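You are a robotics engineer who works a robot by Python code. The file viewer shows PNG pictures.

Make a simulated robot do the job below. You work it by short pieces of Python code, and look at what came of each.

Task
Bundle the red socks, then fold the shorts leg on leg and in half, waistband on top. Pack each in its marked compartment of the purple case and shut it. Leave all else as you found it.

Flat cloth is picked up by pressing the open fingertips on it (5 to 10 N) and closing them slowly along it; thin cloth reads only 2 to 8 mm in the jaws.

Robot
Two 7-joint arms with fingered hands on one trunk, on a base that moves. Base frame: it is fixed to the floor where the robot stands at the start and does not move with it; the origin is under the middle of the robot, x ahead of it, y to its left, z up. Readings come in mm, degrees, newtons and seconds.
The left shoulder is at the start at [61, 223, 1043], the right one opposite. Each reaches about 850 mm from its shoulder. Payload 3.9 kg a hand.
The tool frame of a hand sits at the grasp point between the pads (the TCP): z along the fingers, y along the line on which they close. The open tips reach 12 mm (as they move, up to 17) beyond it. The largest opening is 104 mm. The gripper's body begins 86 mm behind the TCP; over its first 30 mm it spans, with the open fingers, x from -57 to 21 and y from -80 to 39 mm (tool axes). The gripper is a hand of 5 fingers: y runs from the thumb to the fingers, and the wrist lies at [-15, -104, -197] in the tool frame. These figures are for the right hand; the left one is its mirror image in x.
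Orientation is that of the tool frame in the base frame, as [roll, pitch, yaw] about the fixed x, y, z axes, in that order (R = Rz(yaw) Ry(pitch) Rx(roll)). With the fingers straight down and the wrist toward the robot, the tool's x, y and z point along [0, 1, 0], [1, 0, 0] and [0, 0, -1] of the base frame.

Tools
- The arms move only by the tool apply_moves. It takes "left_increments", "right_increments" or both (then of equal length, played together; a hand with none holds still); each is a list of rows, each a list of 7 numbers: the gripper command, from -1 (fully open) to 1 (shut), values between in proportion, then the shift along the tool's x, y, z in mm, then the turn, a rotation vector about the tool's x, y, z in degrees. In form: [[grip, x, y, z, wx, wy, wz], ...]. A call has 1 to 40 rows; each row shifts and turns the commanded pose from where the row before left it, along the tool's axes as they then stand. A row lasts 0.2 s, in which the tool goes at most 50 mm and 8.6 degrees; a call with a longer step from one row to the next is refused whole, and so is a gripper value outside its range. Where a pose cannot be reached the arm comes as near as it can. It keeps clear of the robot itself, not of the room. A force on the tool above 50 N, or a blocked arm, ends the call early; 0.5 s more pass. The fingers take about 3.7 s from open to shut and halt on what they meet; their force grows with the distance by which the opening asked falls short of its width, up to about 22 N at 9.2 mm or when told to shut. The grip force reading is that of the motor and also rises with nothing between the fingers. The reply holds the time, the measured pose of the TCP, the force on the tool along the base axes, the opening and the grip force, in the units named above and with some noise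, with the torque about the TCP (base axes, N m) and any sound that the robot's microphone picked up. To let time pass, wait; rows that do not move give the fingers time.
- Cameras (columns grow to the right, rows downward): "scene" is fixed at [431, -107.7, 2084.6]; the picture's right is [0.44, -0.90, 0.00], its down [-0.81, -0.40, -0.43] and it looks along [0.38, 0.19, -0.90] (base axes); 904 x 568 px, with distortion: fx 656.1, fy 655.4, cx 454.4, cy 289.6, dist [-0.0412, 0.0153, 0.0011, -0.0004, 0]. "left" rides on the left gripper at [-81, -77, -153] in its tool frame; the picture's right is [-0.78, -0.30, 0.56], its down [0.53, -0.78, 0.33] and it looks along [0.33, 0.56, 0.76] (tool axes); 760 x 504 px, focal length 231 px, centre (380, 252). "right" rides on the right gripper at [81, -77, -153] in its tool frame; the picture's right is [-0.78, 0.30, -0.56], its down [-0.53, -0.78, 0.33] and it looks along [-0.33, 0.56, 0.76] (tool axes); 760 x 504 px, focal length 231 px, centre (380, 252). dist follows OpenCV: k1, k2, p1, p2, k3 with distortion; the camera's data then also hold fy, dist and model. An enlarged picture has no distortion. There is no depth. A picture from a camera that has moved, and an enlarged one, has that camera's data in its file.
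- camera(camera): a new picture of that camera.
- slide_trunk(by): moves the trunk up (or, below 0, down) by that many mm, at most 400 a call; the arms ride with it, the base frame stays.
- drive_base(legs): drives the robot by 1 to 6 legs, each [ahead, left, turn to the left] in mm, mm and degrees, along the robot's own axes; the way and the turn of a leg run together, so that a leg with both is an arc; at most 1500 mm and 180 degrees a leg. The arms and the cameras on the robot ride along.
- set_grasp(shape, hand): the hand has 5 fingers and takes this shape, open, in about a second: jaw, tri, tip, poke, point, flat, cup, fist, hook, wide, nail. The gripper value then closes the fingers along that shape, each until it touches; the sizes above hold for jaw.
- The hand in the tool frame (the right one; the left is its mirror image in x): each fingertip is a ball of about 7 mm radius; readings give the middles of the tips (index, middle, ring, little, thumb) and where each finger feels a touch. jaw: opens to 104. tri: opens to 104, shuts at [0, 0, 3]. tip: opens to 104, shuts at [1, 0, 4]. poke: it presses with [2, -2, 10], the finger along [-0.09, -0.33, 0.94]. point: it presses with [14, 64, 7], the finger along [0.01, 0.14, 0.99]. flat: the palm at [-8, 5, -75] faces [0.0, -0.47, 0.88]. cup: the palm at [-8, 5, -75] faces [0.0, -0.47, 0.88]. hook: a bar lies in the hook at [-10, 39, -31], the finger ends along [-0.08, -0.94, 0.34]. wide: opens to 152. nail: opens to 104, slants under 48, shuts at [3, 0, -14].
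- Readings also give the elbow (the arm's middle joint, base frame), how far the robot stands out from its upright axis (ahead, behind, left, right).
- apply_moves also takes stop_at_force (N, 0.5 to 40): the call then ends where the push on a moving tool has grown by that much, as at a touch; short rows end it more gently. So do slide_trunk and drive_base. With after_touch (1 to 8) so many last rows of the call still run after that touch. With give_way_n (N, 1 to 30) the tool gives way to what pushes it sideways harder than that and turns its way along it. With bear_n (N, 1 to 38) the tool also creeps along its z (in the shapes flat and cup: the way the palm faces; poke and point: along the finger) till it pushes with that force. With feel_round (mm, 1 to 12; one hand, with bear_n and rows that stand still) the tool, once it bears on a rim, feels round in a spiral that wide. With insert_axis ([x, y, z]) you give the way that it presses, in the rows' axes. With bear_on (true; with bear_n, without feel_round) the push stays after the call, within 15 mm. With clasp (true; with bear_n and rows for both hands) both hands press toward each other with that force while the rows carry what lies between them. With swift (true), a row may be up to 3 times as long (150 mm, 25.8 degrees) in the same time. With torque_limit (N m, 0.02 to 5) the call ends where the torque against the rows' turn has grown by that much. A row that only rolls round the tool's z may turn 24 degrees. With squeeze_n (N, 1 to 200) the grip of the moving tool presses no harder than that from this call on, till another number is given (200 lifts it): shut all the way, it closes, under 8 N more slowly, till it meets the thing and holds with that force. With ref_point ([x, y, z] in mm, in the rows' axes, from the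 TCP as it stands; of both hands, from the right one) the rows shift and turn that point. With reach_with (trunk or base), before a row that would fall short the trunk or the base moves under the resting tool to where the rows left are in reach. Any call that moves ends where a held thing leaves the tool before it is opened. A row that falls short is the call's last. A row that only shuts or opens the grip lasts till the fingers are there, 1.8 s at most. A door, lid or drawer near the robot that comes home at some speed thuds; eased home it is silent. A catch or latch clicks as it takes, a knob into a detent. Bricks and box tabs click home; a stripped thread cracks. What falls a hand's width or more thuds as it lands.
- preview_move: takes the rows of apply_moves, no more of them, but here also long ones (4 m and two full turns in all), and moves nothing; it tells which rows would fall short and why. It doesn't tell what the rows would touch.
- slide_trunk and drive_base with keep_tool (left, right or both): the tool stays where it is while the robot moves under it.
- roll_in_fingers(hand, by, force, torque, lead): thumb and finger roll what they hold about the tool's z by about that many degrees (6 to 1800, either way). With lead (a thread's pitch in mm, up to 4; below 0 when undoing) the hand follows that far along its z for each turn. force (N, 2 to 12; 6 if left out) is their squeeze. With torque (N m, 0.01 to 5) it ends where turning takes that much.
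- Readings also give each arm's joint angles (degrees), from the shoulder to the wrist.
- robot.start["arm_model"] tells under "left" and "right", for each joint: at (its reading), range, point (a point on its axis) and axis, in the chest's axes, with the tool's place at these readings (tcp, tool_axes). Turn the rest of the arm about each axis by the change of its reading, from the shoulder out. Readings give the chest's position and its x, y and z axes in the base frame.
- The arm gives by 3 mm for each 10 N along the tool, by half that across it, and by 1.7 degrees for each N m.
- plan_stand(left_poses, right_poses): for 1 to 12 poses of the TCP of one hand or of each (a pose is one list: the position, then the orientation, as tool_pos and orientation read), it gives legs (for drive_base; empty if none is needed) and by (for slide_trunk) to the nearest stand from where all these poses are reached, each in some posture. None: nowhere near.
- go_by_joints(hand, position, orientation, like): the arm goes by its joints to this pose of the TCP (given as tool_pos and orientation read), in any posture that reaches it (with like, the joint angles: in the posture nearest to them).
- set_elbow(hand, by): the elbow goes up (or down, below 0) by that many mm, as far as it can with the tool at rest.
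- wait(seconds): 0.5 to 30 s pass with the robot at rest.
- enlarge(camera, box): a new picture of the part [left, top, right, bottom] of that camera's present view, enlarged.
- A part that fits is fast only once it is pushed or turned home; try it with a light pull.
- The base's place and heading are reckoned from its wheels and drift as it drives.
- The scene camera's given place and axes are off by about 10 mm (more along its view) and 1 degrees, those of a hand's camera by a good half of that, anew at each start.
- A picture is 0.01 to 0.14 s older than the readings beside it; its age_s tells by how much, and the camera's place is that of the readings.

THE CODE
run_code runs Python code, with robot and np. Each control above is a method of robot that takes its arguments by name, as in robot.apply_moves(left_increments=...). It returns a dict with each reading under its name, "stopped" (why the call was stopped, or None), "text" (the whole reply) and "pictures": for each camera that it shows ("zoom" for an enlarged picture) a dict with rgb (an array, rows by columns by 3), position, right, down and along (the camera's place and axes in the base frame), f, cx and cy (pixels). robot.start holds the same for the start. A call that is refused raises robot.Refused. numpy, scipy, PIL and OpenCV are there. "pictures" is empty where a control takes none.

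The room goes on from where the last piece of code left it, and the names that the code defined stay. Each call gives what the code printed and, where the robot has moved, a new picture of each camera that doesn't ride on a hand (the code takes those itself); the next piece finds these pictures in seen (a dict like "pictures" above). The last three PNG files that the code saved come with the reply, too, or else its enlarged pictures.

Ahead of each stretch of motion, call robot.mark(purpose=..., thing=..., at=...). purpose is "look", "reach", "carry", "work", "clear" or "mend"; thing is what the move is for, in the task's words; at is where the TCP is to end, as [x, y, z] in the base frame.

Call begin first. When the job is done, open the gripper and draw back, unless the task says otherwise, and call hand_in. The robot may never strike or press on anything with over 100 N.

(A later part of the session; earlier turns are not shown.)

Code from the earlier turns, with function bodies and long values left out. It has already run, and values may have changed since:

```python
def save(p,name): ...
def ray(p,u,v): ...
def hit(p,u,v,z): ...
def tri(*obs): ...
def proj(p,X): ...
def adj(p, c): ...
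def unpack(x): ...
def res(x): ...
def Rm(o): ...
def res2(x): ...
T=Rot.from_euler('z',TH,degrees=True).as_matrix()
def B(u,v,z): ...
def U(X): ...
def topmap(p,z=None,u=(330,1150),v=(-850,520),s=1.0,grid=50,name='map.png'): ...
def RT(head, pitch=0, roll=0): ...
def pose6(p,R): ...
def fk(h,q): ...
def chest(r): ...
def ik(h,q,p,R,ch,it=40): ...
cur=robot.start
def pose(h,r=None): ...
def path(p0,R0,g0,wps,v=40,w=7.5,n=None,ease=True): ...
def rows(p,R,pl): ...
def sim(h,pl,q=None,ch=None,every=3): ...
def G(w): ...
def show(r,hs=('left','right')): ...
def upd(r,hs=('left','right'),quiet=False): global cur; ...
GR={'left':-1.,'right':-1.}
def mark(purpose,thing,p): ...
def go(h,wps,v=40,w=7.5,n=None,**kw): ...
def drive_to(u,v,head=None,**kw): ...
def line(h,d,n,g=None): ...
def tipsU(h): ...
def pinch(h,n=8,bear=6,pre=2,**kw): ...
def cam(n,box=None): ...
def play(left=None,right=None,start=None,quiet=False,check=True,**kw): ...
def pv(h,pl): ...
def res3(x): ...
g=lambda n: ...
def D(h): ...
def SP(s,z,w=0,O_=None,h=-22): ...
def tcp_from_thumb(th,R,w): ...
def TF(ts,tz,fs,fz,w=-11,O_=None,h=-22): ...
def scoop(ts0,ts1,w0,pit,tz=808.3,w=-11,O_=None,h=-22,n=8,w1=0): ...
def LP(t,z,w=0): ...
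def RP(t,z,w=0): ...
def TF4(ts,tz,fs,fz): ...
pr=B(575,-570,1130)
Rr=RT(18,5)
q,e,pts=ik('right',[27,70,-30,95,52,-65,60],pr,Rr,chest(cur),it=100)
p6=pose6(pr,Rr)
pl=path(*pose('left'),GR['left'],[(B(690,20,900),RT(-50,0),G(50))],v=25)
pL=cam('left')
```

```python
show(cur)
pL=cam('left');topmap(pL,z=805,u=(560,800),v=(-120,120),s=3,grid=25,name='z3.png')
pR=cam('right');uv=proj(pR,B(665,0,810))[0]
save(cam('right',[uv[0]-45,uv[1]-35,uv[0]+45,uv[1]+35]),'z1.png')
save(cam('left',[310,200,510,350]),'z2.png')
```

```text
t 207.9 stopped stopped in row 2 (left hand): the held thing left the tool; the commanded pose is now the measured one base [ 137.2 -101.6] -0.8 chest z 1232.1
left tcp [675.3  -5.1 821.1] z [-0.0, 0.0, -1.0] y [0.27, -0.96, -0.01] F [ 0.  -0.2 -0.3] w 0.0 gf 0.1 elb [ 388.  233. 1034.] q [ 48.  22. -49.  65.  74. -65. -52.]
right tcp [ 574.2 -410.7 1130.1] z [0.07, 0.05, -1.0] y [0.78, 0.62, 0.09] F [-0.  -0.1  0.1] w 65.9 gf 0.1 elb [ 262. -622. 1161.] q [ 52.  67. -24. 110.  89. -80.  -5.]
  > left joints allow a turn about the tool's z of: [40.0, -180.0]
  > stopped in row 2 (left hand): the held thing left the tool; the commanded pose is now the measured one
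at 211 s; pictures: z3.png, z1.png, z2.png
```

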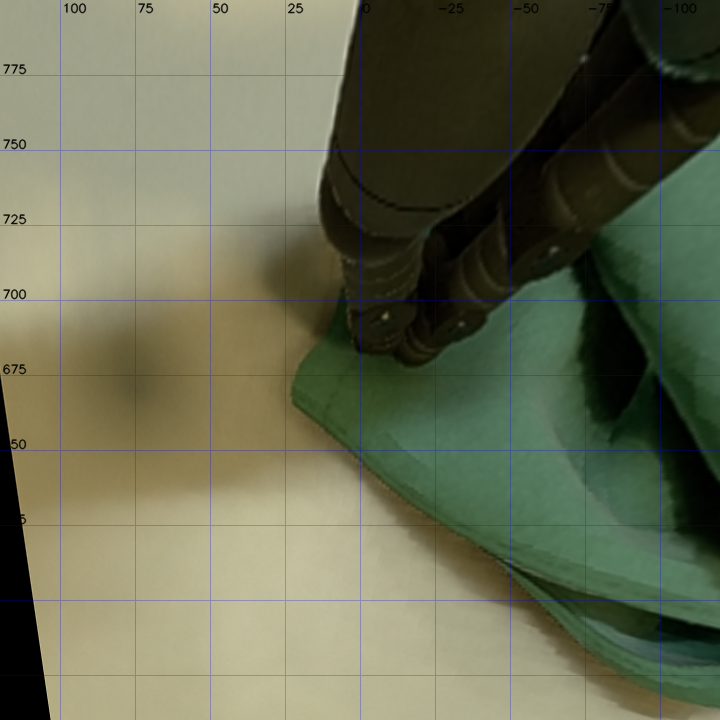

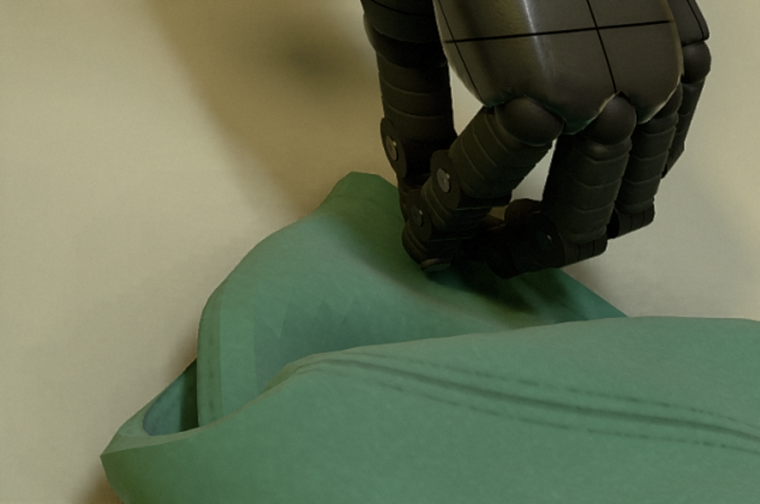

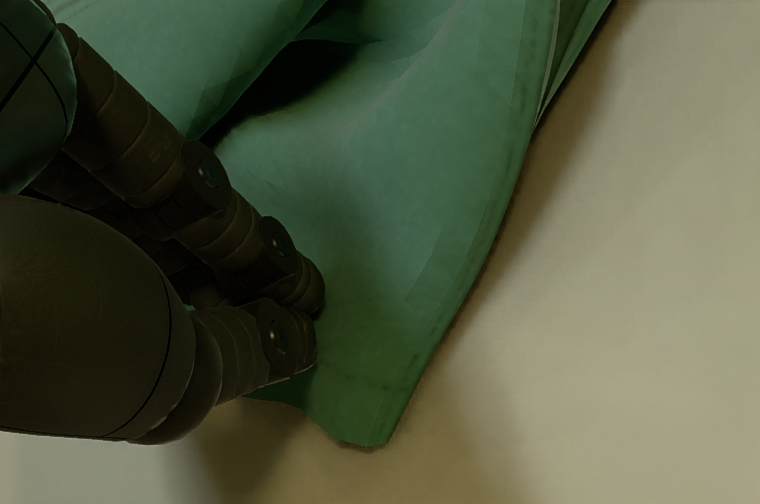

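```python
GR['left']=1.
mark('mend','leg corner of the shorts',B(664,-14,813))
go('left',[(B(672,-7,858),RT(-62,1),G(25)),(B(665,-13,862),RT(-32,3),G(62)),(B(664,-14,836),RT(-25,3),G(72))],v=14,w=6)
play(left=line('left',[0,0,-27],9),stop_at_force=4)
print(tipsU('left'))
save(cam('left',[290,170,530,390]),'z1.png')
pinch('left',n=12,bear=8)
print(tipsU('left'))
save(cam('left',[290,190,530,370]),'z2.png')
pR=cam('right');uv=proj(pR,B(665,0,810))[0]
save(cam('right',[uv[0]-45,uv[1]-35,uv[0]+45,uv[1]+35]),'z3.png')
```

```text
t 213.7 stopped None base [ 137.2 -101.6] -0.8 chest z 1232.1
left tcp [663.8 -14.2 835.9] z [0.05, -0.02, -1.0] y [0.9, -0.43, 0.05] F [-0.4 -0.1 -0.4] w 69.1 gf 0.1 elb [336. 244. 989.] q [ 35.  24. -45.  92.  28. -62.  20.]
  > left joints allow a turn about the tool's z of: [110.0, -150.0]
t 216.3 stopped stopped in row 9 (left hand): the force on the tool changed by as much as was asked; the commanded pose now lies on the row's line, as far along as the tool got base [ 137.2 -101.6] -0.8 chest z 1232.1
left tcp [663.7 -14.3 812.7] z [0.05, -0.02, -1.0] y [0.9, -0.43, 0.05] F [-0.2 -0.2  0.2] w 69.8 gf 0.0 elb [331. 239. 983.] q [ 34.  24. -46.  89.  27. -59.  19.]
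  > left_touch: [-, -, -, -, [-3.4, -49.4, 11.5]]
  > left joints allow a turn about the tool's z of: [110.0, -140.0]
  > stopped in row 9 (left hand): the force on the tool changed by as much as was asked; the commanded pose now lies on the row's line, as far along as the tool got
[[700.5 -38.  811.3]
 [707.7 -22.5 811.3]
 [714.1  -8.3 815.1]
 [721.3   5.5 828.3]
 [624.1   4.2 807.7]]
t 222.0 stopped None base [ 137.2 -101.6] -0.8 chest z 1232.1
left tcp [665.3 -15.8 811. ] z [0.06, -0.03, -1.0] y [0.9, -0.43, 0.07] F [ 0.1 -1.2  9.1] w 14.4 gf 22.3 elb [329. 239. 982.] q [ 33.  23. -46.  88.  27. -57.  19.]
  > left_mean force: [0.98, -0.54, 7.08]
  > right_mean force: [-0.18, 0.1, 0.17]
  > left joints allow a turn about the tool's z of: [100.0, -120.0]
[[677.3 -26.8 809. ]
 [684.  -12.6 809.5]
 [687.9   3.9 811.5]
 [695.6  17.7 823.2]
 [664.7 -16.5 813.5]]
at 222 s; pictures: scene, z1.png, z2.png, z3.png
```

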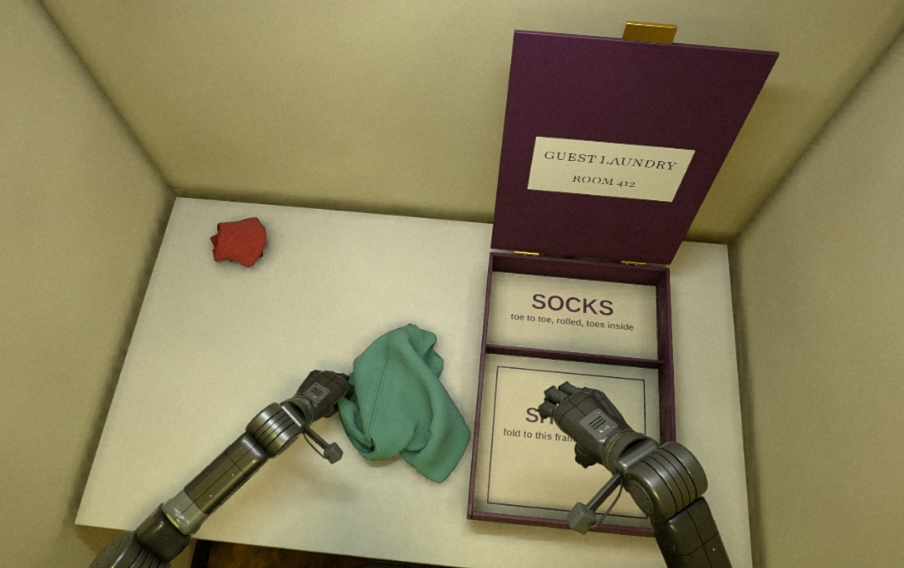

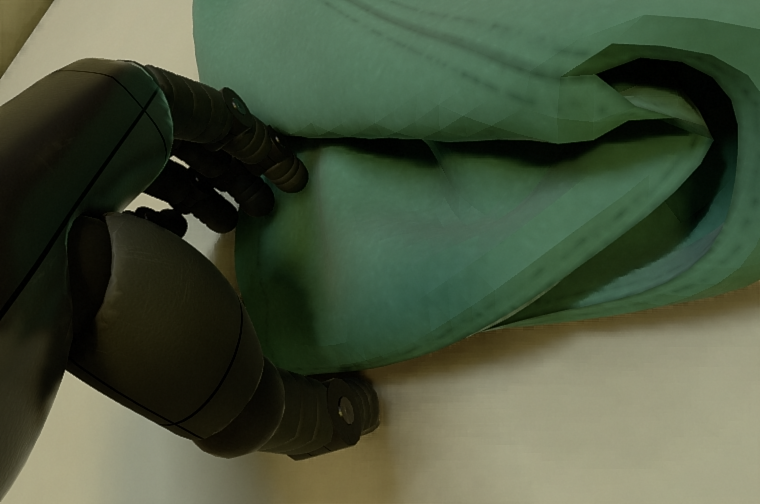

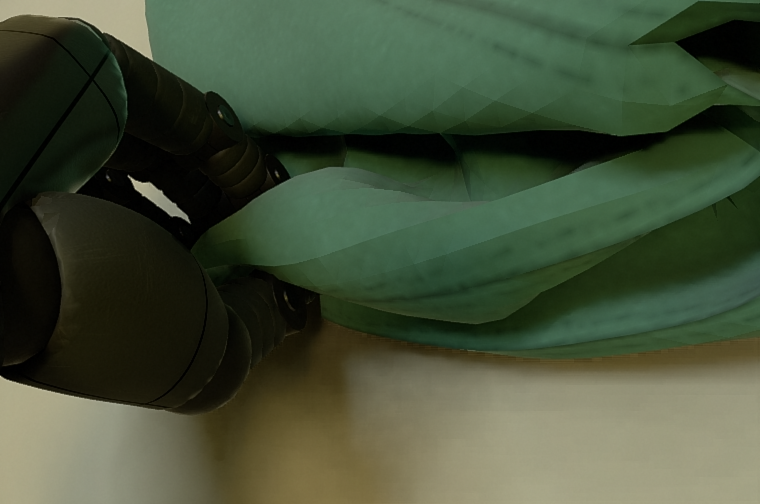

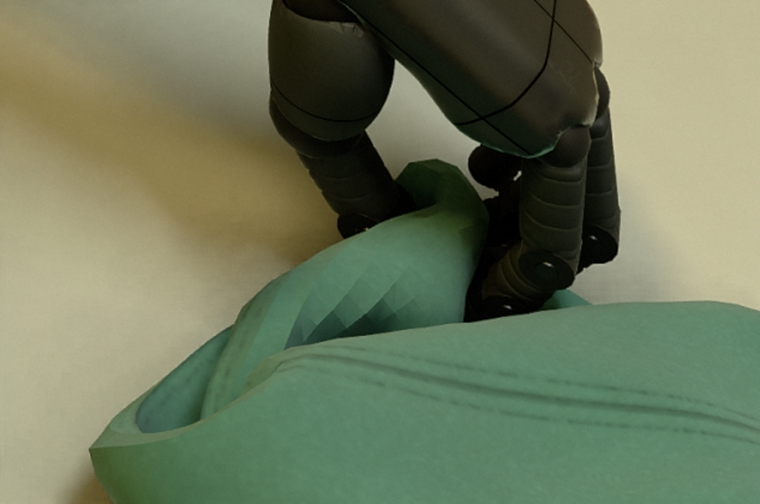

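```python
mark('work','spread the shorts',B(670,-90,1380))
go('left',[(B(665,-16,845),RT(-25,8),1),(B(655,-30,960),RT(-25,20),1)],v=18)
save(cam('left'),'z2.png')
pR=cam('right');save(cam('right',[130,20,400,280]),'z3.png')
```

```text
t 224.8 stopped None base [ 137.2 -101.6] -0.8 chest z 1232.1
left tcp [655.4 -30.  953. ] z [0.3, -0.13, -0.95] y [0.86, -0.39, 0.32] F [ 0.2 -0.7 -2.4] w 10.9 gf 22.0 elb [324. 259. 989.] q [ 33.  27. -40. 111.  21. -65.  26.]
  > left joints allow a turn about the tool's z of: [210.0, -100.0]
at 225 s; pictures: scene, z2.png, z3.png
```

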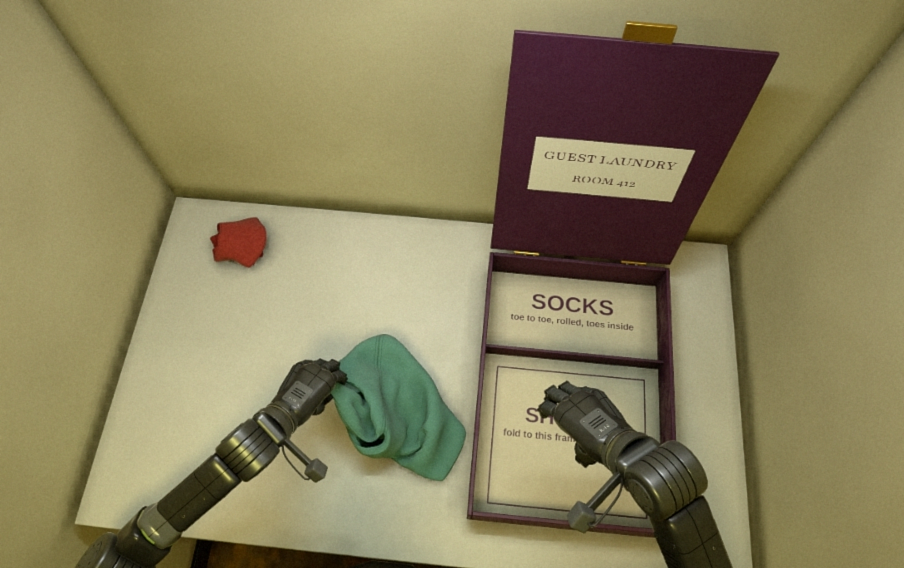

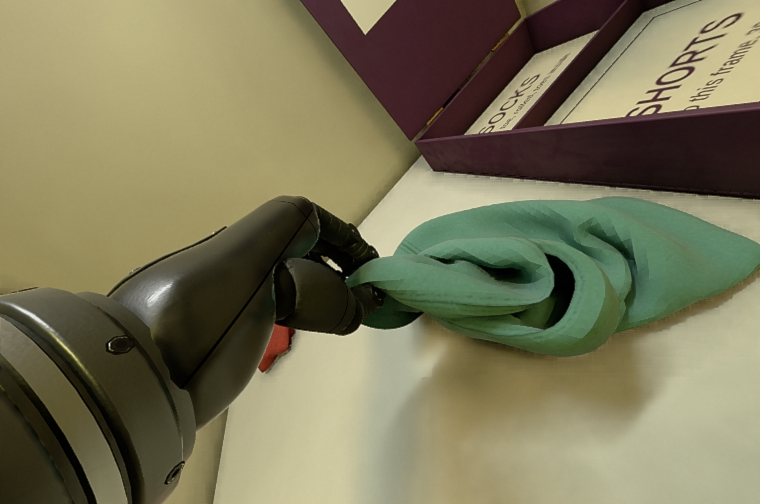

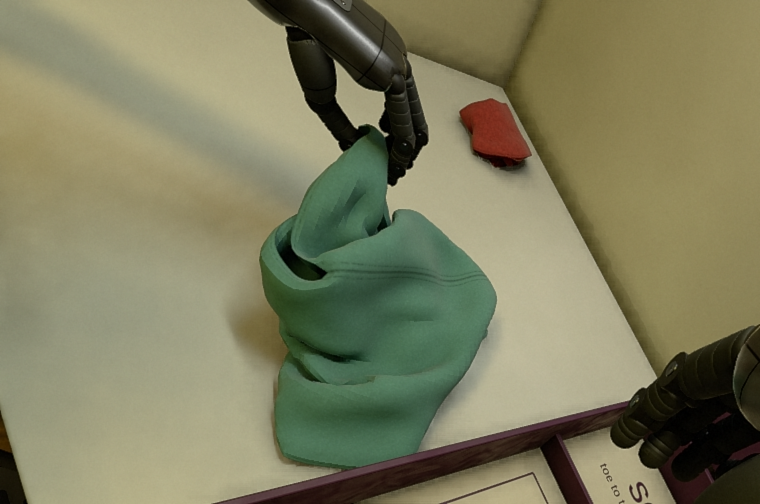

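```python
pl=path(*pose('left'),1,[(B(655,-55,1150),RT(-28,32),1),(B(660,-60,1400),RT(-30,45),1)],v=26)
pv('left',pl);play(left=pl)
save(cam('left'),'z2.png')
save(cam('right'),'z3.png')
```

```text
every row is in reach
t 230.3 stopped None base [ 137.1 -101.7] -0.8 chest z 1232.5
left tcp [ 657.5  -57.5 1400.4] z [0.62, -0.36, -0.7] y [0.61, -0.35, 0.71] F [ 1.1 -1.4 -4.1] w 10.9 gf 22.2 elb [ 467.  204. 1197.] q [ 81.  16. -25. 107.  40. -85.  25.]
  > left joints allow a turn about the tool's z of: [190.0, -140.0]
at 231 s; pictures: scene, z2.png, z3.png
```

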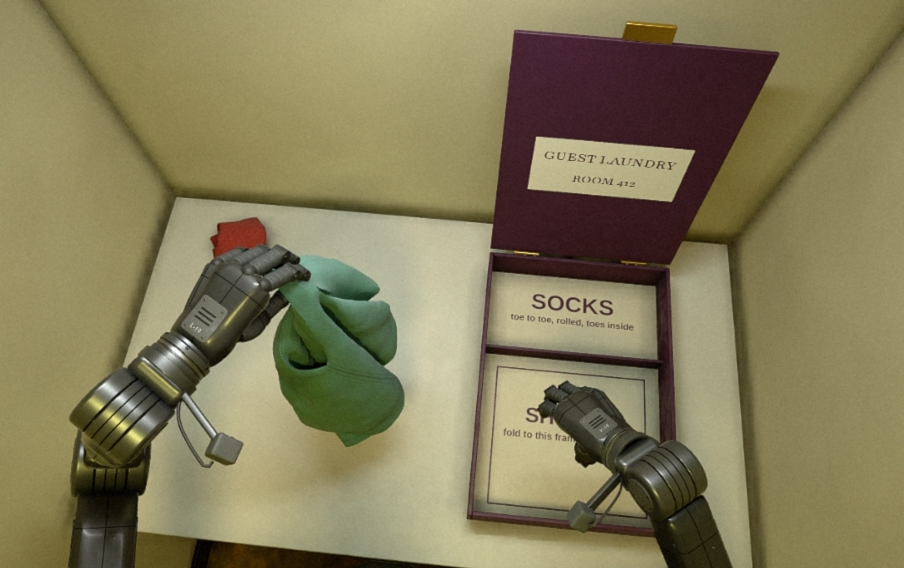

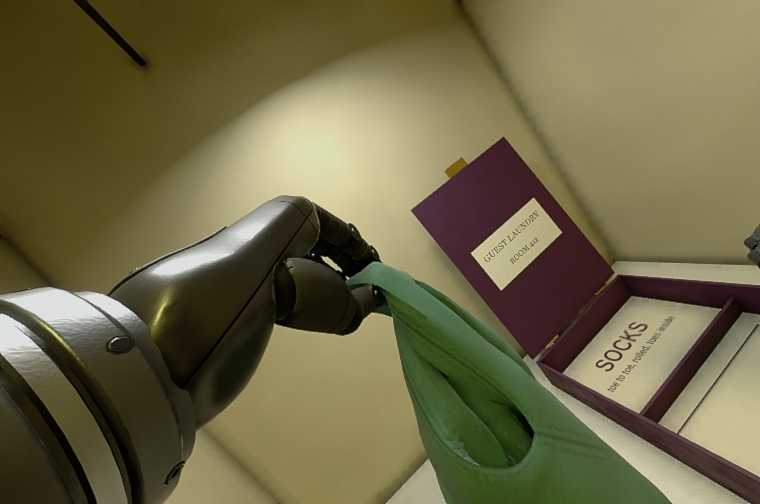

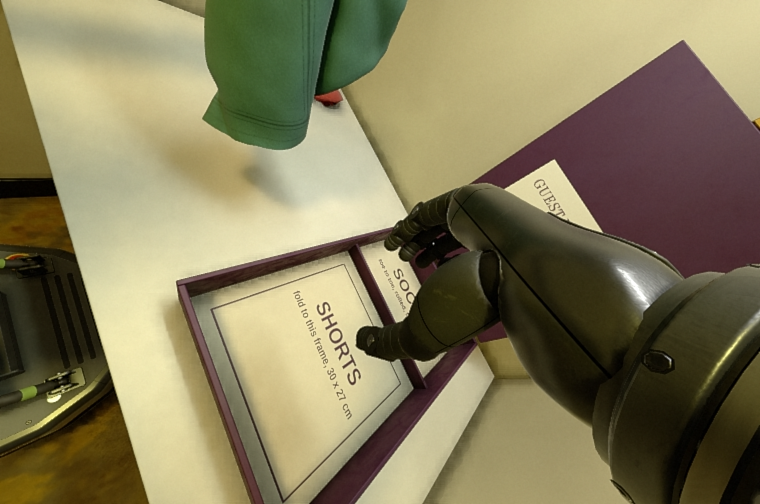

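```python
zs=cam('scene',[230,230,440,460]);save(zs,'z1.png')
zr=cam('right',[170,0,430,173]);save(zr,'z2.png')
zl=cam('left',[330,230,700,504]);save(zl,'z3.png')
```

```text
at 235 s; pictures: z1.png, z2.png, z3.png
```

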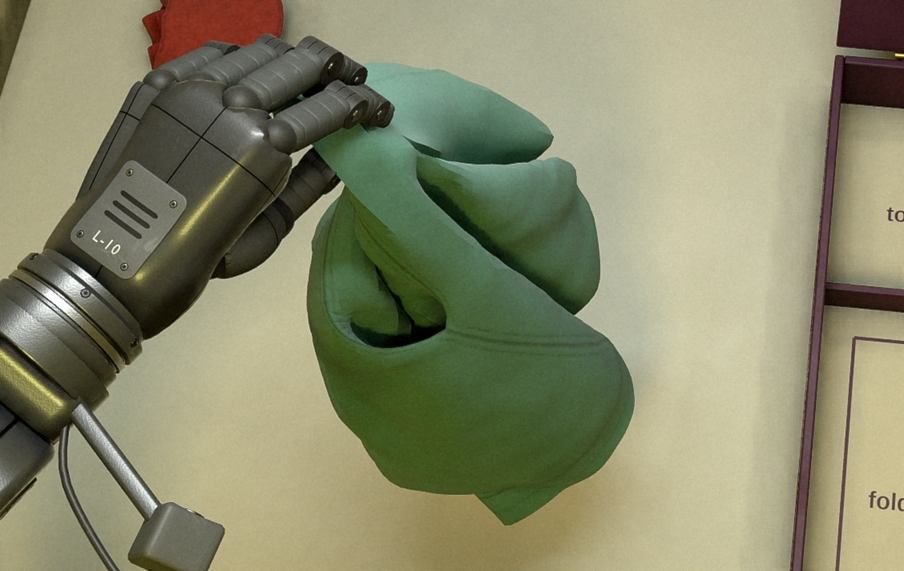

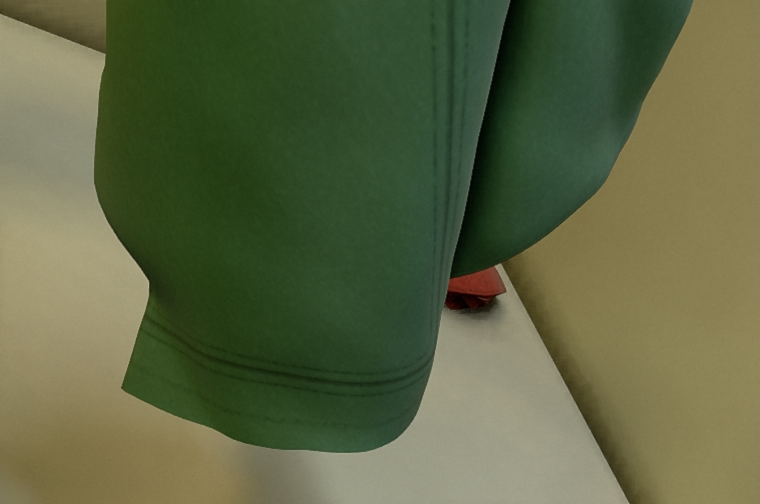

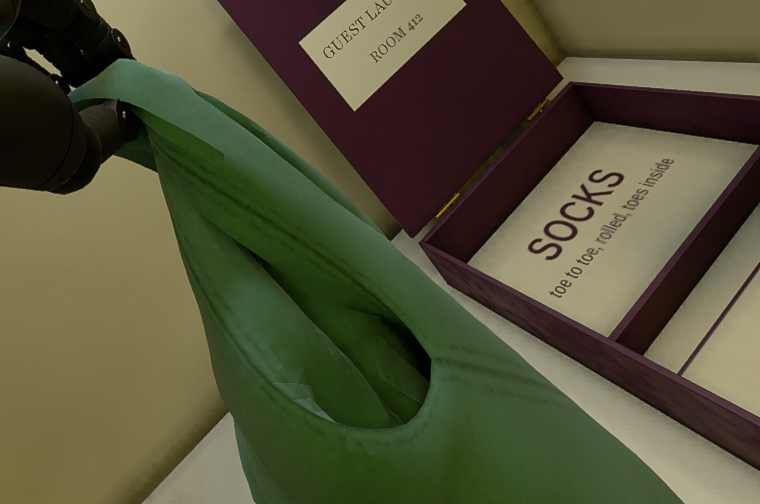

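```python
zs=cam('scene',[270,340,430,460]);save(zs,'z1.png')
zr=cam('right',[170,40,370,173]);save(zr,'z2.png')
pR=cam('right');pS=cam('scene')
# odometry check: case corners seen by the right camera vs. the map
for n,uv,zz in(('tNL',(177,283),886),('tNL bottom?',(177,290),800)):
    print(n,U(hit(pR,*uv,zz)))
z=cam('right',[160,260,220,310]);save(z,'z3.png');zc=z
```

```text
tNL [ 476.6 -283.4  886. ]
tNL bottom? [ 477.5 -267.   800. ]
at 239 s; pictures: z1.png, z2.png, z3.png
```

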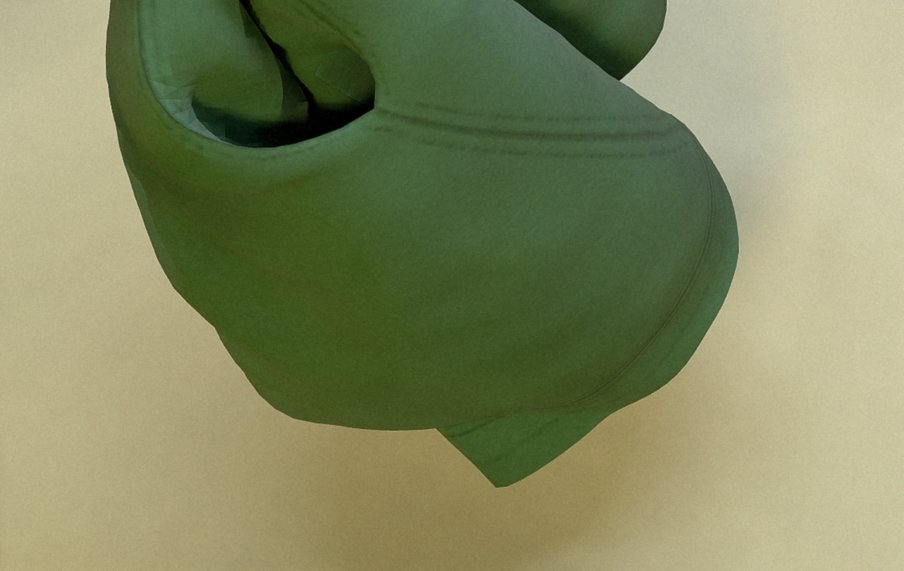

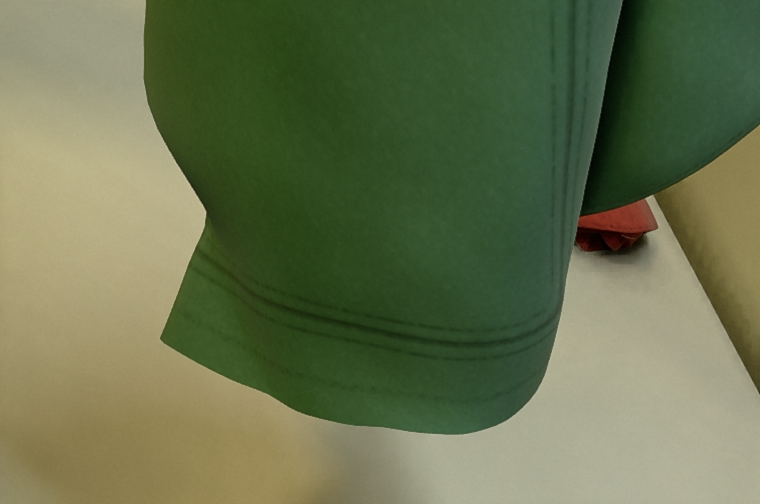

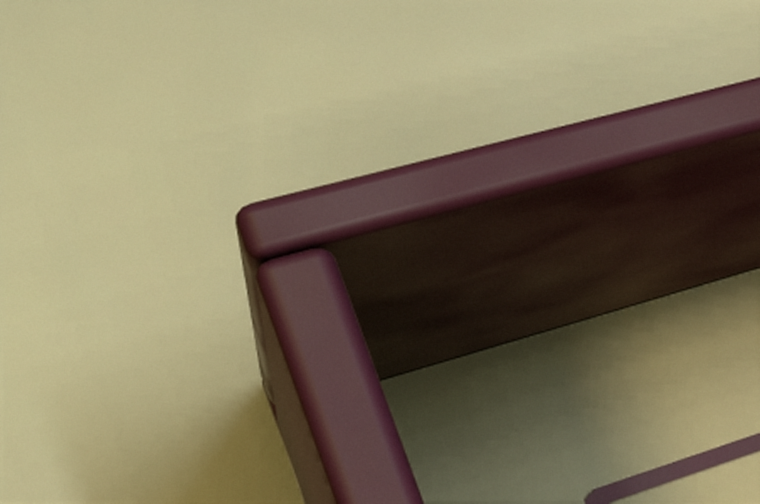

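```python
pts={}
for n,a,b in(('W2',(497,487),(161,339)),('side',(445,437),(194,265)),('kink',(613,412),(270,397)),('mid',(690,128),(560,312)),('notch',(436,429),(206,212))):
    X,e=tri((zs,*a),(zr,*b));pts[n]=X;print(n,U(X),e)
nrm=np.cross(pts['side']-pts['W2'],pts['kink']-pts['W2']);print(U(nrm/np.linalg.norm(nrm)).round(2).tolist())
```

```text
W2 [569.9 -88.6 954. ] [0.1 0.1]
side [583.4 -70.9 974.9] [1.7 1.7]
kink [ 595.7 -128.   969.5] [2. 2.]
mid [ 680.7 -150.2 1048.4] [1.7 1.7]
notch [582.9 -72.2 999.9] [3.7 3.7]
[0.73, 0.22, -0.65]
at 239 s; pictures: none, as the robot has not moved
```

```python
def both(wl,wr,v=30,w=7,**kw):
    a=path(*pose('left'),GR['left'],wl,v,w);b=path(*pose('right'),GR['right'],wr,v,w);n=max(len(a),len(b))
    return path(*pose('left'),GR['left'],wl,v,w,n=n),path(*pose('right'),GR['right'],wr,v,w,n=n)
pl_,Rl_=pose('left')
a,b=both([(pl_+[0,0,160],Rl_,1)],[(B(600,-300,1110),RT(30,60),G(64)),(B(545,-170,1090),RT(15,100),G(62)),(B(522,-99,1096),RT(3,120),G(60))])
print(len(a),len(b));sim('right',b);pv('right',b);pv('left',a)
```

```text
20 20
0 tcp [ 576. -407. 1129.] elb [ 256. -625. 1159.] wr [ 485. -498. 1312.] [ 49.  68. -23. 112.  89. -77.  -5.] 0.0
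3 tcp [ 586. -373. 1123.] elb [ 205. -639. 1160.] wr [ 449. -488. 1257.] [ 28.  75. -14. 121.  85. -47.  -0.] 0.1
6 tcp [ 595. -333. 1116.] elb [ 180. -627. 1111.] wr [ 422. -459. 1181.] [  8.  68.  -6. 129.  57. -23.  15.] 0.2
9 tcp [ 600. -288. 1108.] elb [ 162. -540.  985.] wr [ 410. -407. 1098.] [ -0.  42.  -6. 129.  34. -13.  11.] 0.1
12 tcp [ 573. -227. 1096.] elb [ 117. -421.  920.] wr [ 386. -318. 1014.] [ -9.  18. -13. 126.  17.   9.  -3.] 0.1
15 tcp [ 542. -162. 1090.] elb [ 102. -333.  907.] wr [ 380. -218.  946.] [-11.   3. -23. 113.   7.  39. -14.] 0.0
18 tcp [ 524. -106. 1095.] elb [ 129. -267.  910.] wr [ 400. -131.  910.] [ -6.  -8. -28.  96.  -1.  63. -24.] 0.0
19 tcp [ 522.  -99. 1096.] elb [ 135. -259.  911.] wr [ 404. -120.  907.] [ -5. -10. -28.  93.  -1.  66. -26.] 0.0
every row is in reach
every row is in reach
at 239 s; pictures: scene
```

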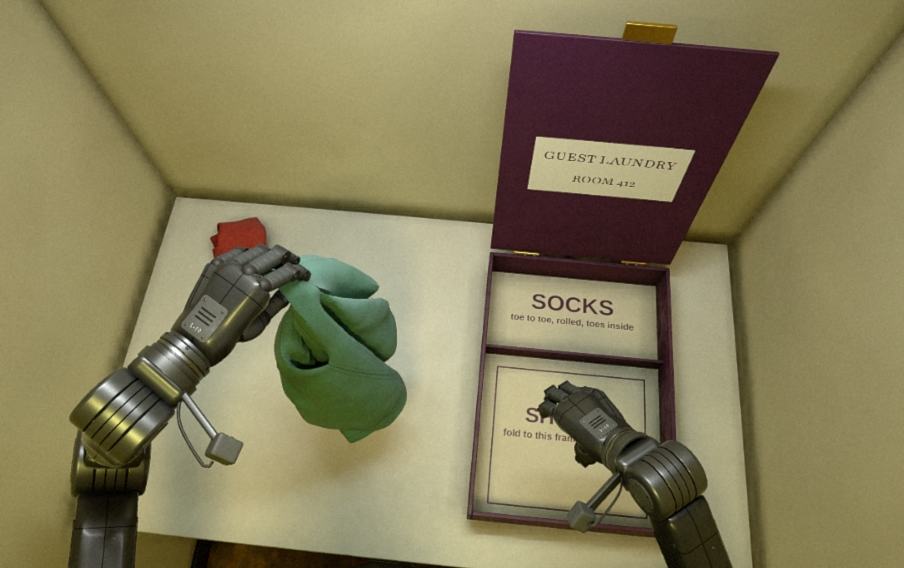

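```python
mark('reach','waistband corner of the shorts',B(592,-93,1137))
play(left=a,right=b)
pR=cam('right');save(pR,'z2.png')
pS=cam('scene',[200,330,440,520]);save(pS,'z1.png')
```

```text
t 244.1 stopped None base [ 137.2 -101.6] -0.8 chest z 1232.4
left tcp [ 656.4  -57.7 1559.2] z [0.62, -0.35, -0.7] y [0.61, -0.35, 0.71] F [ 1.  -1.3 -4.4] w 10.9 gf 21.9 elb [ 453.  182. 1348.] q [108.  13. -29.  78.  49. -84.  21.]
right tcp [ 521.4  -97.3 1095.9] z [0.87, 0.04, 0.5] y [-0.5, -0.03, 0.87] F [-0.5 -0.4  0. ] w 60.5 gf 0.0 elb [ 153. -291.  906.] q [ -1.  -4. -35.  94.   9.  66. -35.]
  > left joints allow a turn about the tool's z of: [70.0, -110.0]
  > right joints allow a turn about the tool's z of: [0.0, -250.0]
at 244 s; pictures: scene, z2.png, z1.png
```

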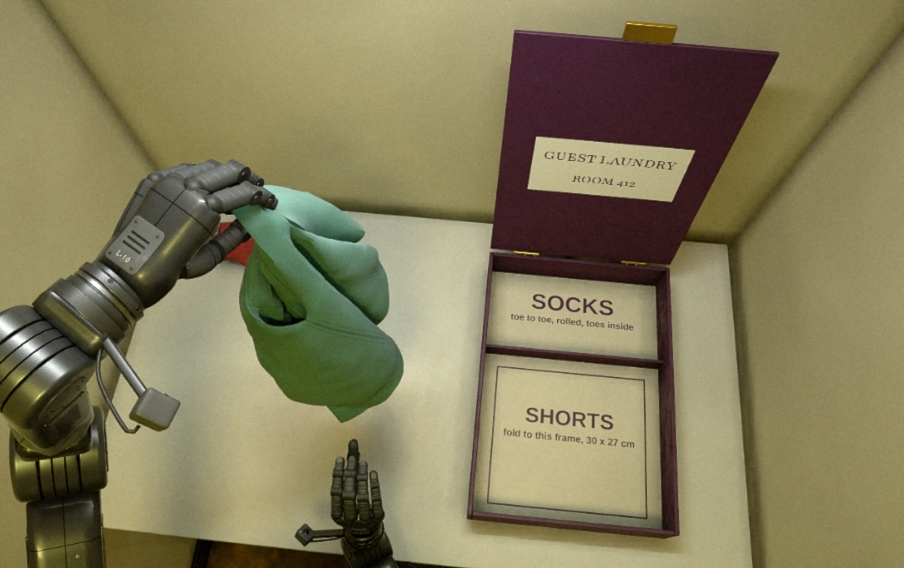

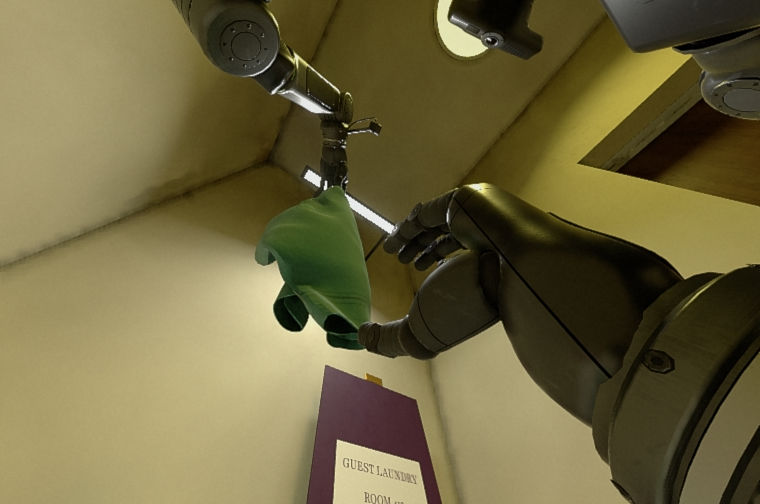

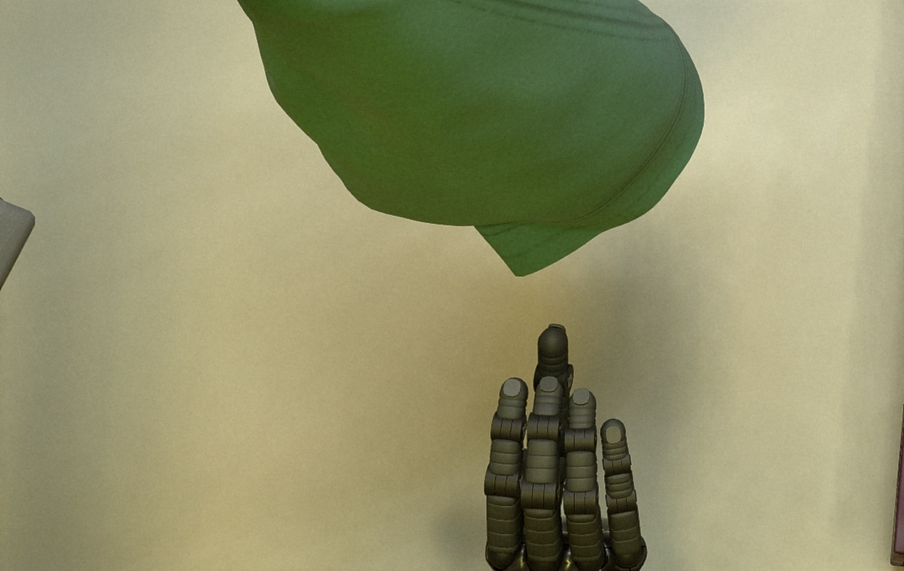

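```python
zr=cam('right',[245,220,425,370]);save(zr,'z2.png')
zs=cam('scene',[270,360,420,480]);save(zs,'z1.png')
print(proj(zr,B(570,-89,1113)),proj(zs,B(570,-89,1113)),proj(zs,T@tipsU('right')[0]),proj(zs,T@tipsU('right')[4]))
```

```text
[[398.8 304.3]] [[458.3 290.8]] [[426.1 488.8]] [[487.3 408.4]]
at 245 s; pictures: z2.png, z1.png
```

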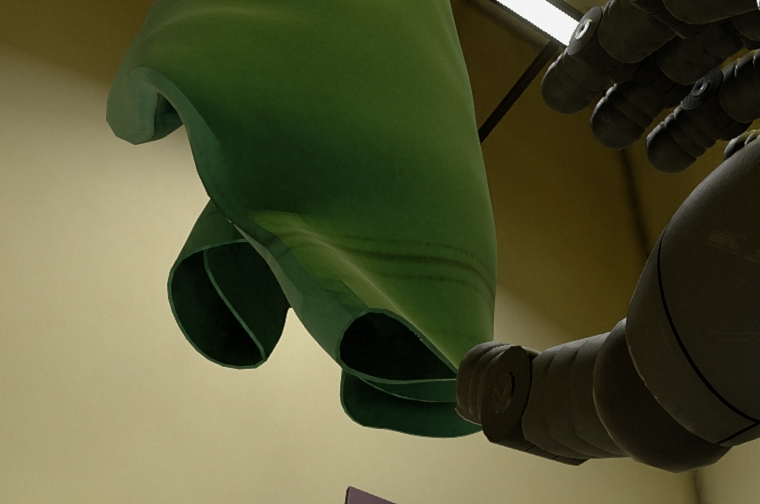

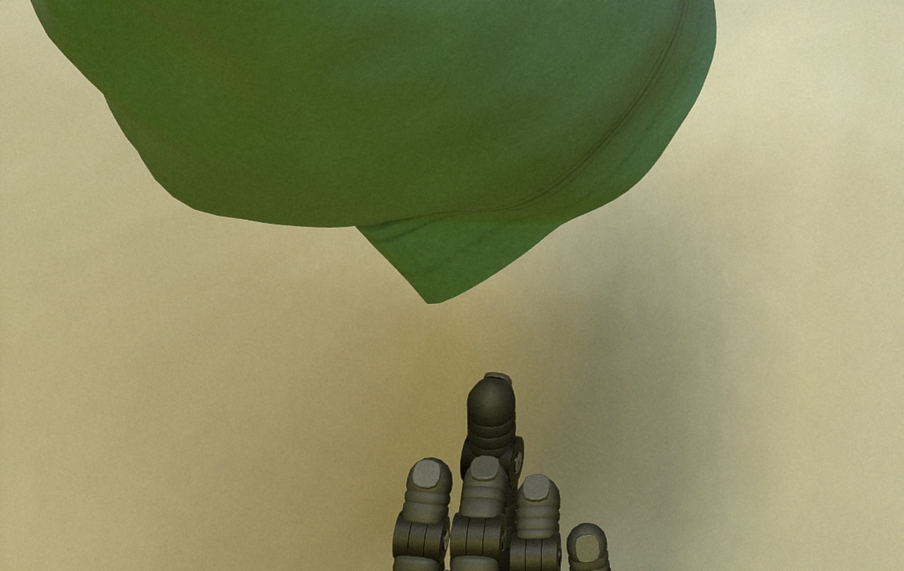

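```python
X,e=tri((zr,368,311),(zs,430,303));print('W2',U(X),e)
X2,e=tri((zr,452,366),(zs,560,222));print('kink',U(X2),e)
for n,uv in(('behind',(345,365)),('behind2',(420,381)),('side',(250,228)),('bottom',(350,420))):
    print(n,[U(hit(zr,*uv,zz)).round() for zz in(1100,1120,1140,1160,1190)])
save(cam('right',[290,255,380,345]),'z2.png')
```

```text
W2 [ 567.3  -79.3 1103.1] [0.5 0.5]
kink [ 592.4 -119.5 1123.6] [0.2 0.2]
behind [array([ 584.,  -84., 1100.]), array([ 607.,  -92., 1120.]), array([ 629., -100., 1140.]), array([ 651., -108., 1160.]), array([ 684., -120., 1190.])]
behind2 [array([ 578., -103., 1100.]), array([ 600., -113., 1120.]), array([ 621., -124., 1140.]), array([ 642., -135., 1160.]), array([ 674., -151., 1190.])]
side [array([ 557.,  -44., 1100.]), array([ 576.,  -46., 1120.]), array([ 594.,  -49., 1140.]), array([ 612.,  -51., 1160.]), array([ 640.,  -55., 1190.])]
bottom [array([ 602.,  -95., 1100.]), array([ 627., -105., 1120.]), array([ 652., -115., 1140.]), array([ 677., -125., 1160.]), array([ 714., -139., 1190.])]
at 245 s; pictures: z2.png
```

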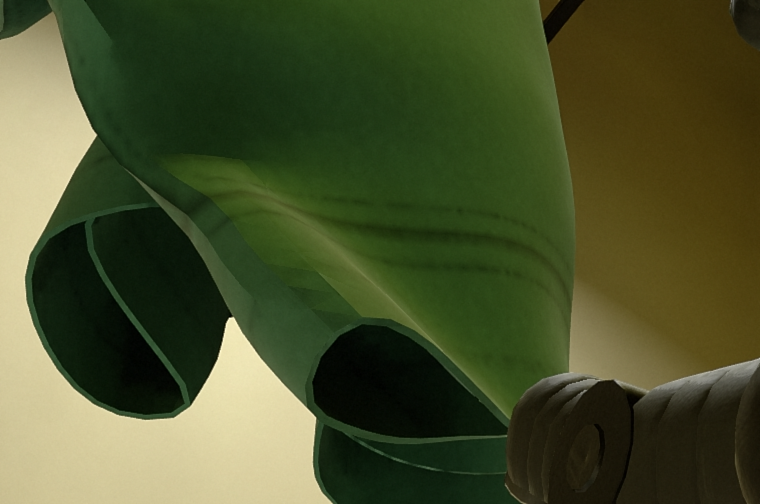

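```python
pg=B(591,-87,1135);Rg=RT(12,133)
pl=path(*pose('right'),GR['right'],[(pg-Rg[:,2]*58,Rg,G(66)),(pg,Rg,G(64))],v=14,w=5)
pv('right',pl);play(right=pl)
save(cam('right',[270,190,470,370]),'z2.png')
save(cam('scene',[270,360,420,480]),'z1.png')
```

```text
every row is in reach
t 247.9 stopped None base [ 137.2 -101.6] -0.8 chest z 1232.1
right tcp [ 592.   -87.4 1135.3] z [0.71, 0.15, 0.68] y [-0.67, -0.14, 0.73] F [-0.5 -0.4  0. ] w 65.3 gf 0.1 elb [ 282. -300.  934.] q [ 22.  -2. -40.  74.  16.  79. -26.]
  > right joints allow a turn about the tool's z of: [30.0, -280.0]
at 248 s; pictures: scene, z2.png, z1.png
```

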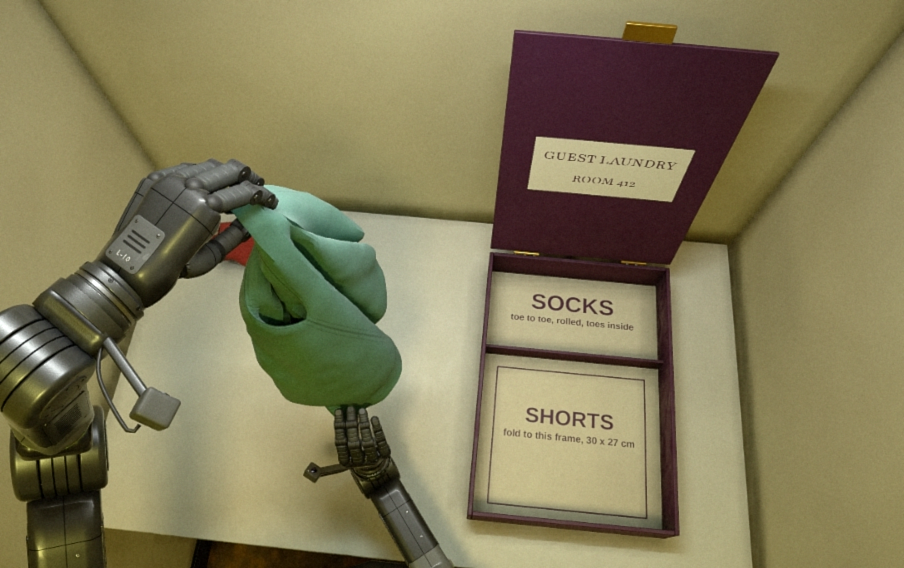

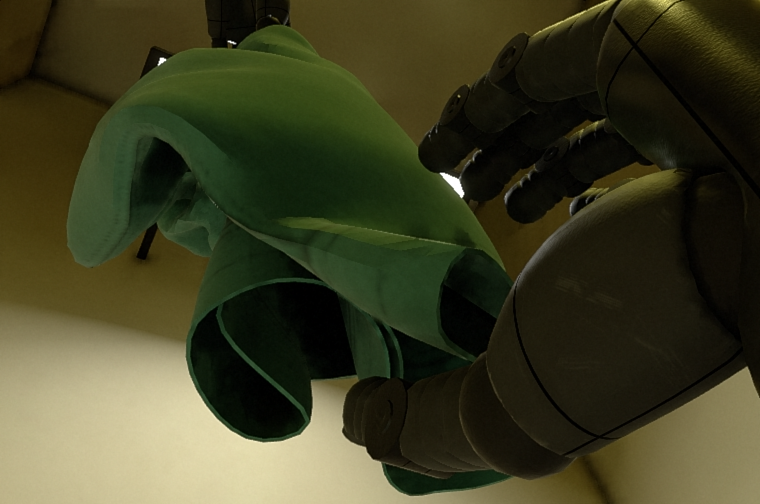

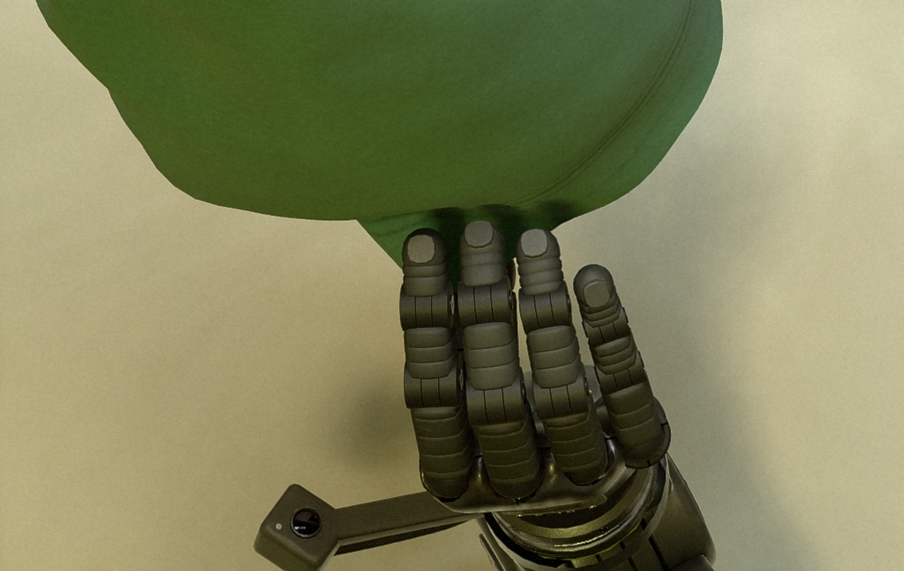

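```python
def close(h,n=9,**kw):
    p,R=pose(h);g0=GR[h]
    return play(**{h:[(p,R,g0+(1-g0)*(i+1)/n) for i in range(n)]+[(p,R,1.)]},**kw)
close('right')
print(cur['right_fingertips'])
save(cam('right',[270,190,470,370]),'z2.png')
save(cam('scene',[270,360,420,480]),'z1.png')
```

```text
t 251.1 stopped None base [ 137.2 -101.6] -0.8 chest z 1232.1
right tcp [ 591.9  -87.4 1135.2] z [0.71, 0.15, 0.68] y [-0.67, -0.14, 0.73] F [-0.4 -0.3  0.2] w 14.1 gf 22.6 elb [ 282. -300.  934.] q [ 22.  -2. -40.  74.  16.  79. -26.]
  > left_mean force: [1.48, -0.98, -4.16]
  > right_mean force: [-0.31, -0.39, 0.04]
  > right joints allow a turn about the tool's z of: [30.0, -280.0]
[[6.1, 12.7, 2.6], [-10.2, 13.0, 2.2], [-27.9, 11.1, -0.2], [-42.7, 13.4, -11.7], [2.2, -1.2, -3.2]]
at 252 s; pictures: scene, z2.png, z1.png
```

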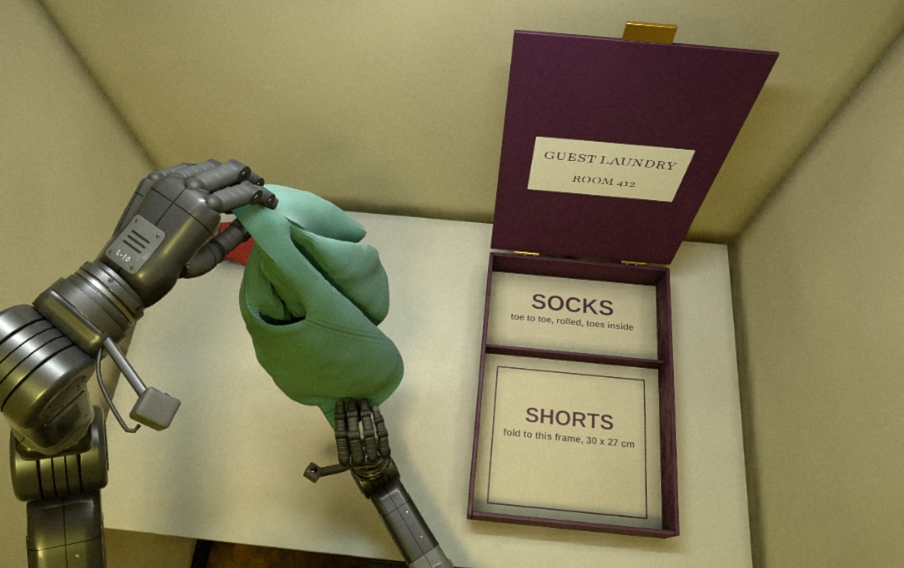

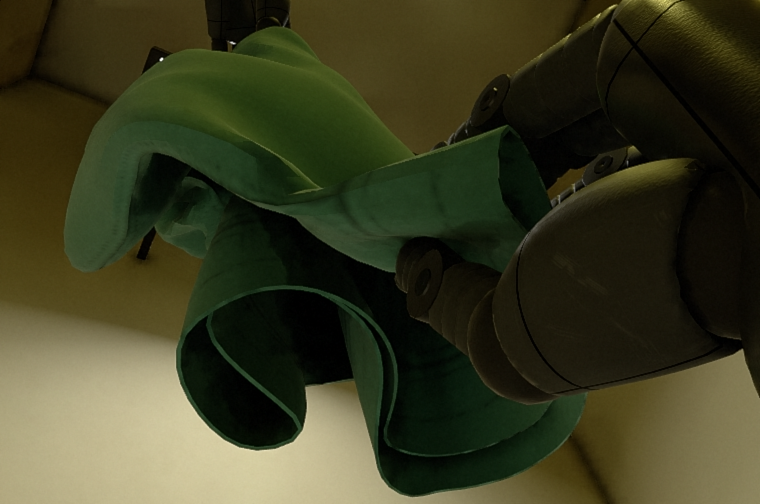

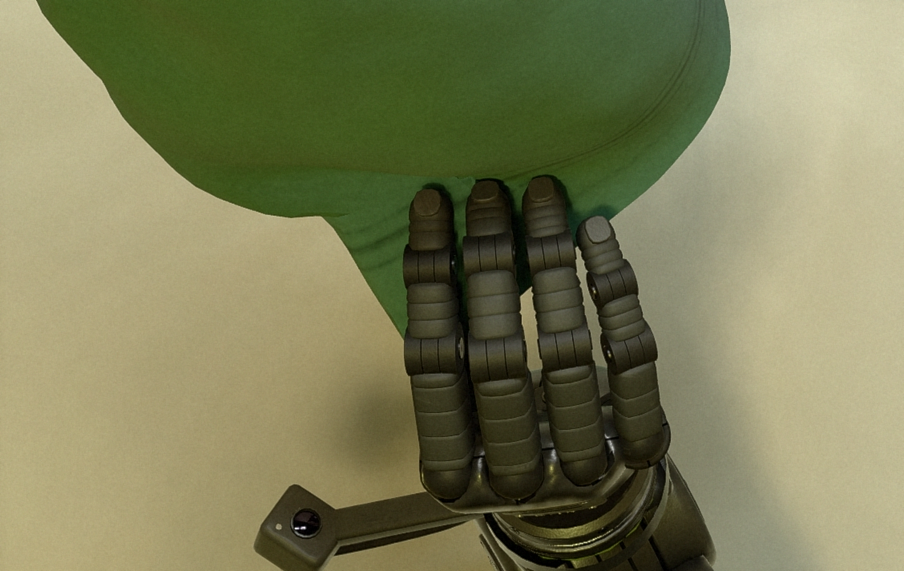

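```python
a,b=both([(B(680,110,1400),RT(-20,45),1),(B(690,90,1190),RT(-15,30),1)],[(B(620,-160,1300),RT(15,100),1),(B(640,-110,1540),RT(20,75),1)],v=24,w=6)
sim('left',a,every=5);sim('right',b,every=5)
mark('work','spread the shorts',b[-1][0])
play(left=a,right=b)
save(cam('left'),'z1.png');save(cam('right'),'z2.png')
```

```text
0 tcp [ 658.  -48. 1555.] elb [ 454.  190. 1342.] wr [ 479.   70. 1619.] [107.  14. -29.  80.  49. -84.  21.] 0.1
5 tcp [ 672.   61. 1487.] elb [ 445.  267. 1270.] wr [ 485.  164. 1552.] [ 94.  28. -23.  93.  53. -85.  18.] 0.0
10 tcp [ 680.  110. 1399.] elb [ 418.  312. 1193.] wr [ 485.  197. 1465.] [ 78.  37. -19. 106.  51. -80.  20.] 0.0
15 tcp [ 683.  106. 1293.] elb [ 395.  324. 1141.] wr [ 495.  181. 1388.] [ 66.  39. -21. 113.  47. -81.  24.] 0.0
20 tcp [ 690.   90. 1190.] elb [ 376.  321. 1095.] wr [ 511.  153. 1309.] [ 55.  39. -26. 116.  39. -78.  28.] 0.1
0 tcp [ 593.  -92. 1142.] elb [ 278. -306.  932.] wr [ 521. -124.  933.] [ 21.  -1. -39.  77.  17.  76. -26.] 0.0
5 tcp [ 614. -147. 1237.] elb [ 252. -336.  921.] wr [ 480. -197. 1065.] [ 16.   4. -28. 111.  31.  30. -32.] 0.0
10 tcp [ 620. -159. 1341.] elb [ 285. -197.  962.] wr [ 446. -225. 1217.] [ 24. -22.  -9. 128.  24. -25. -35.] 0.3
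15 tcp [ 627. -143. 1448.] elb [ 401. -199. 1064.] wr [ 435. -222. 1364.] [ 53. -22.  -8. 124.   0. -58.  -8.] 0.2
20 tcp [ 640. -110. 1540.] elb [ 449. -200. 1187.] wr [ 441. -199. 1490.] [ 78. -22.  -5. 107.  -2. -73.   1.] 0.3
Traceback (most recent call last):
  File "code71", line 5, in <module>
    play(left=a,right=b)
    ~~~~^^^^^^^^^^^^^^^^
  File "code20", line 7, in play
    if 'fall short' in t: raise RuntimeError(t.split('\nleft fingertips')[0].split('\nright fingertips')[0])
                          ^^^^^^^^^^^^^^^^^^^^^^^^^^^^^^^^^^^^^^^^^^^^^^^^^^^^^^^^^^^^^^^^^^^^^^^^^^^^^^^^^^
RuntimeError: right hand would fall short: row 16, 17, 18, 19, 20, 21 (row 16: joint 5 at its end (1 is at the shoulder); short by 22.0 mm and 2.0 degrees; another posture of the arm reaches the last pose; with reach_with the robot looks for a place from which the rows are in reach)
at 252 s; pictures: scene
```

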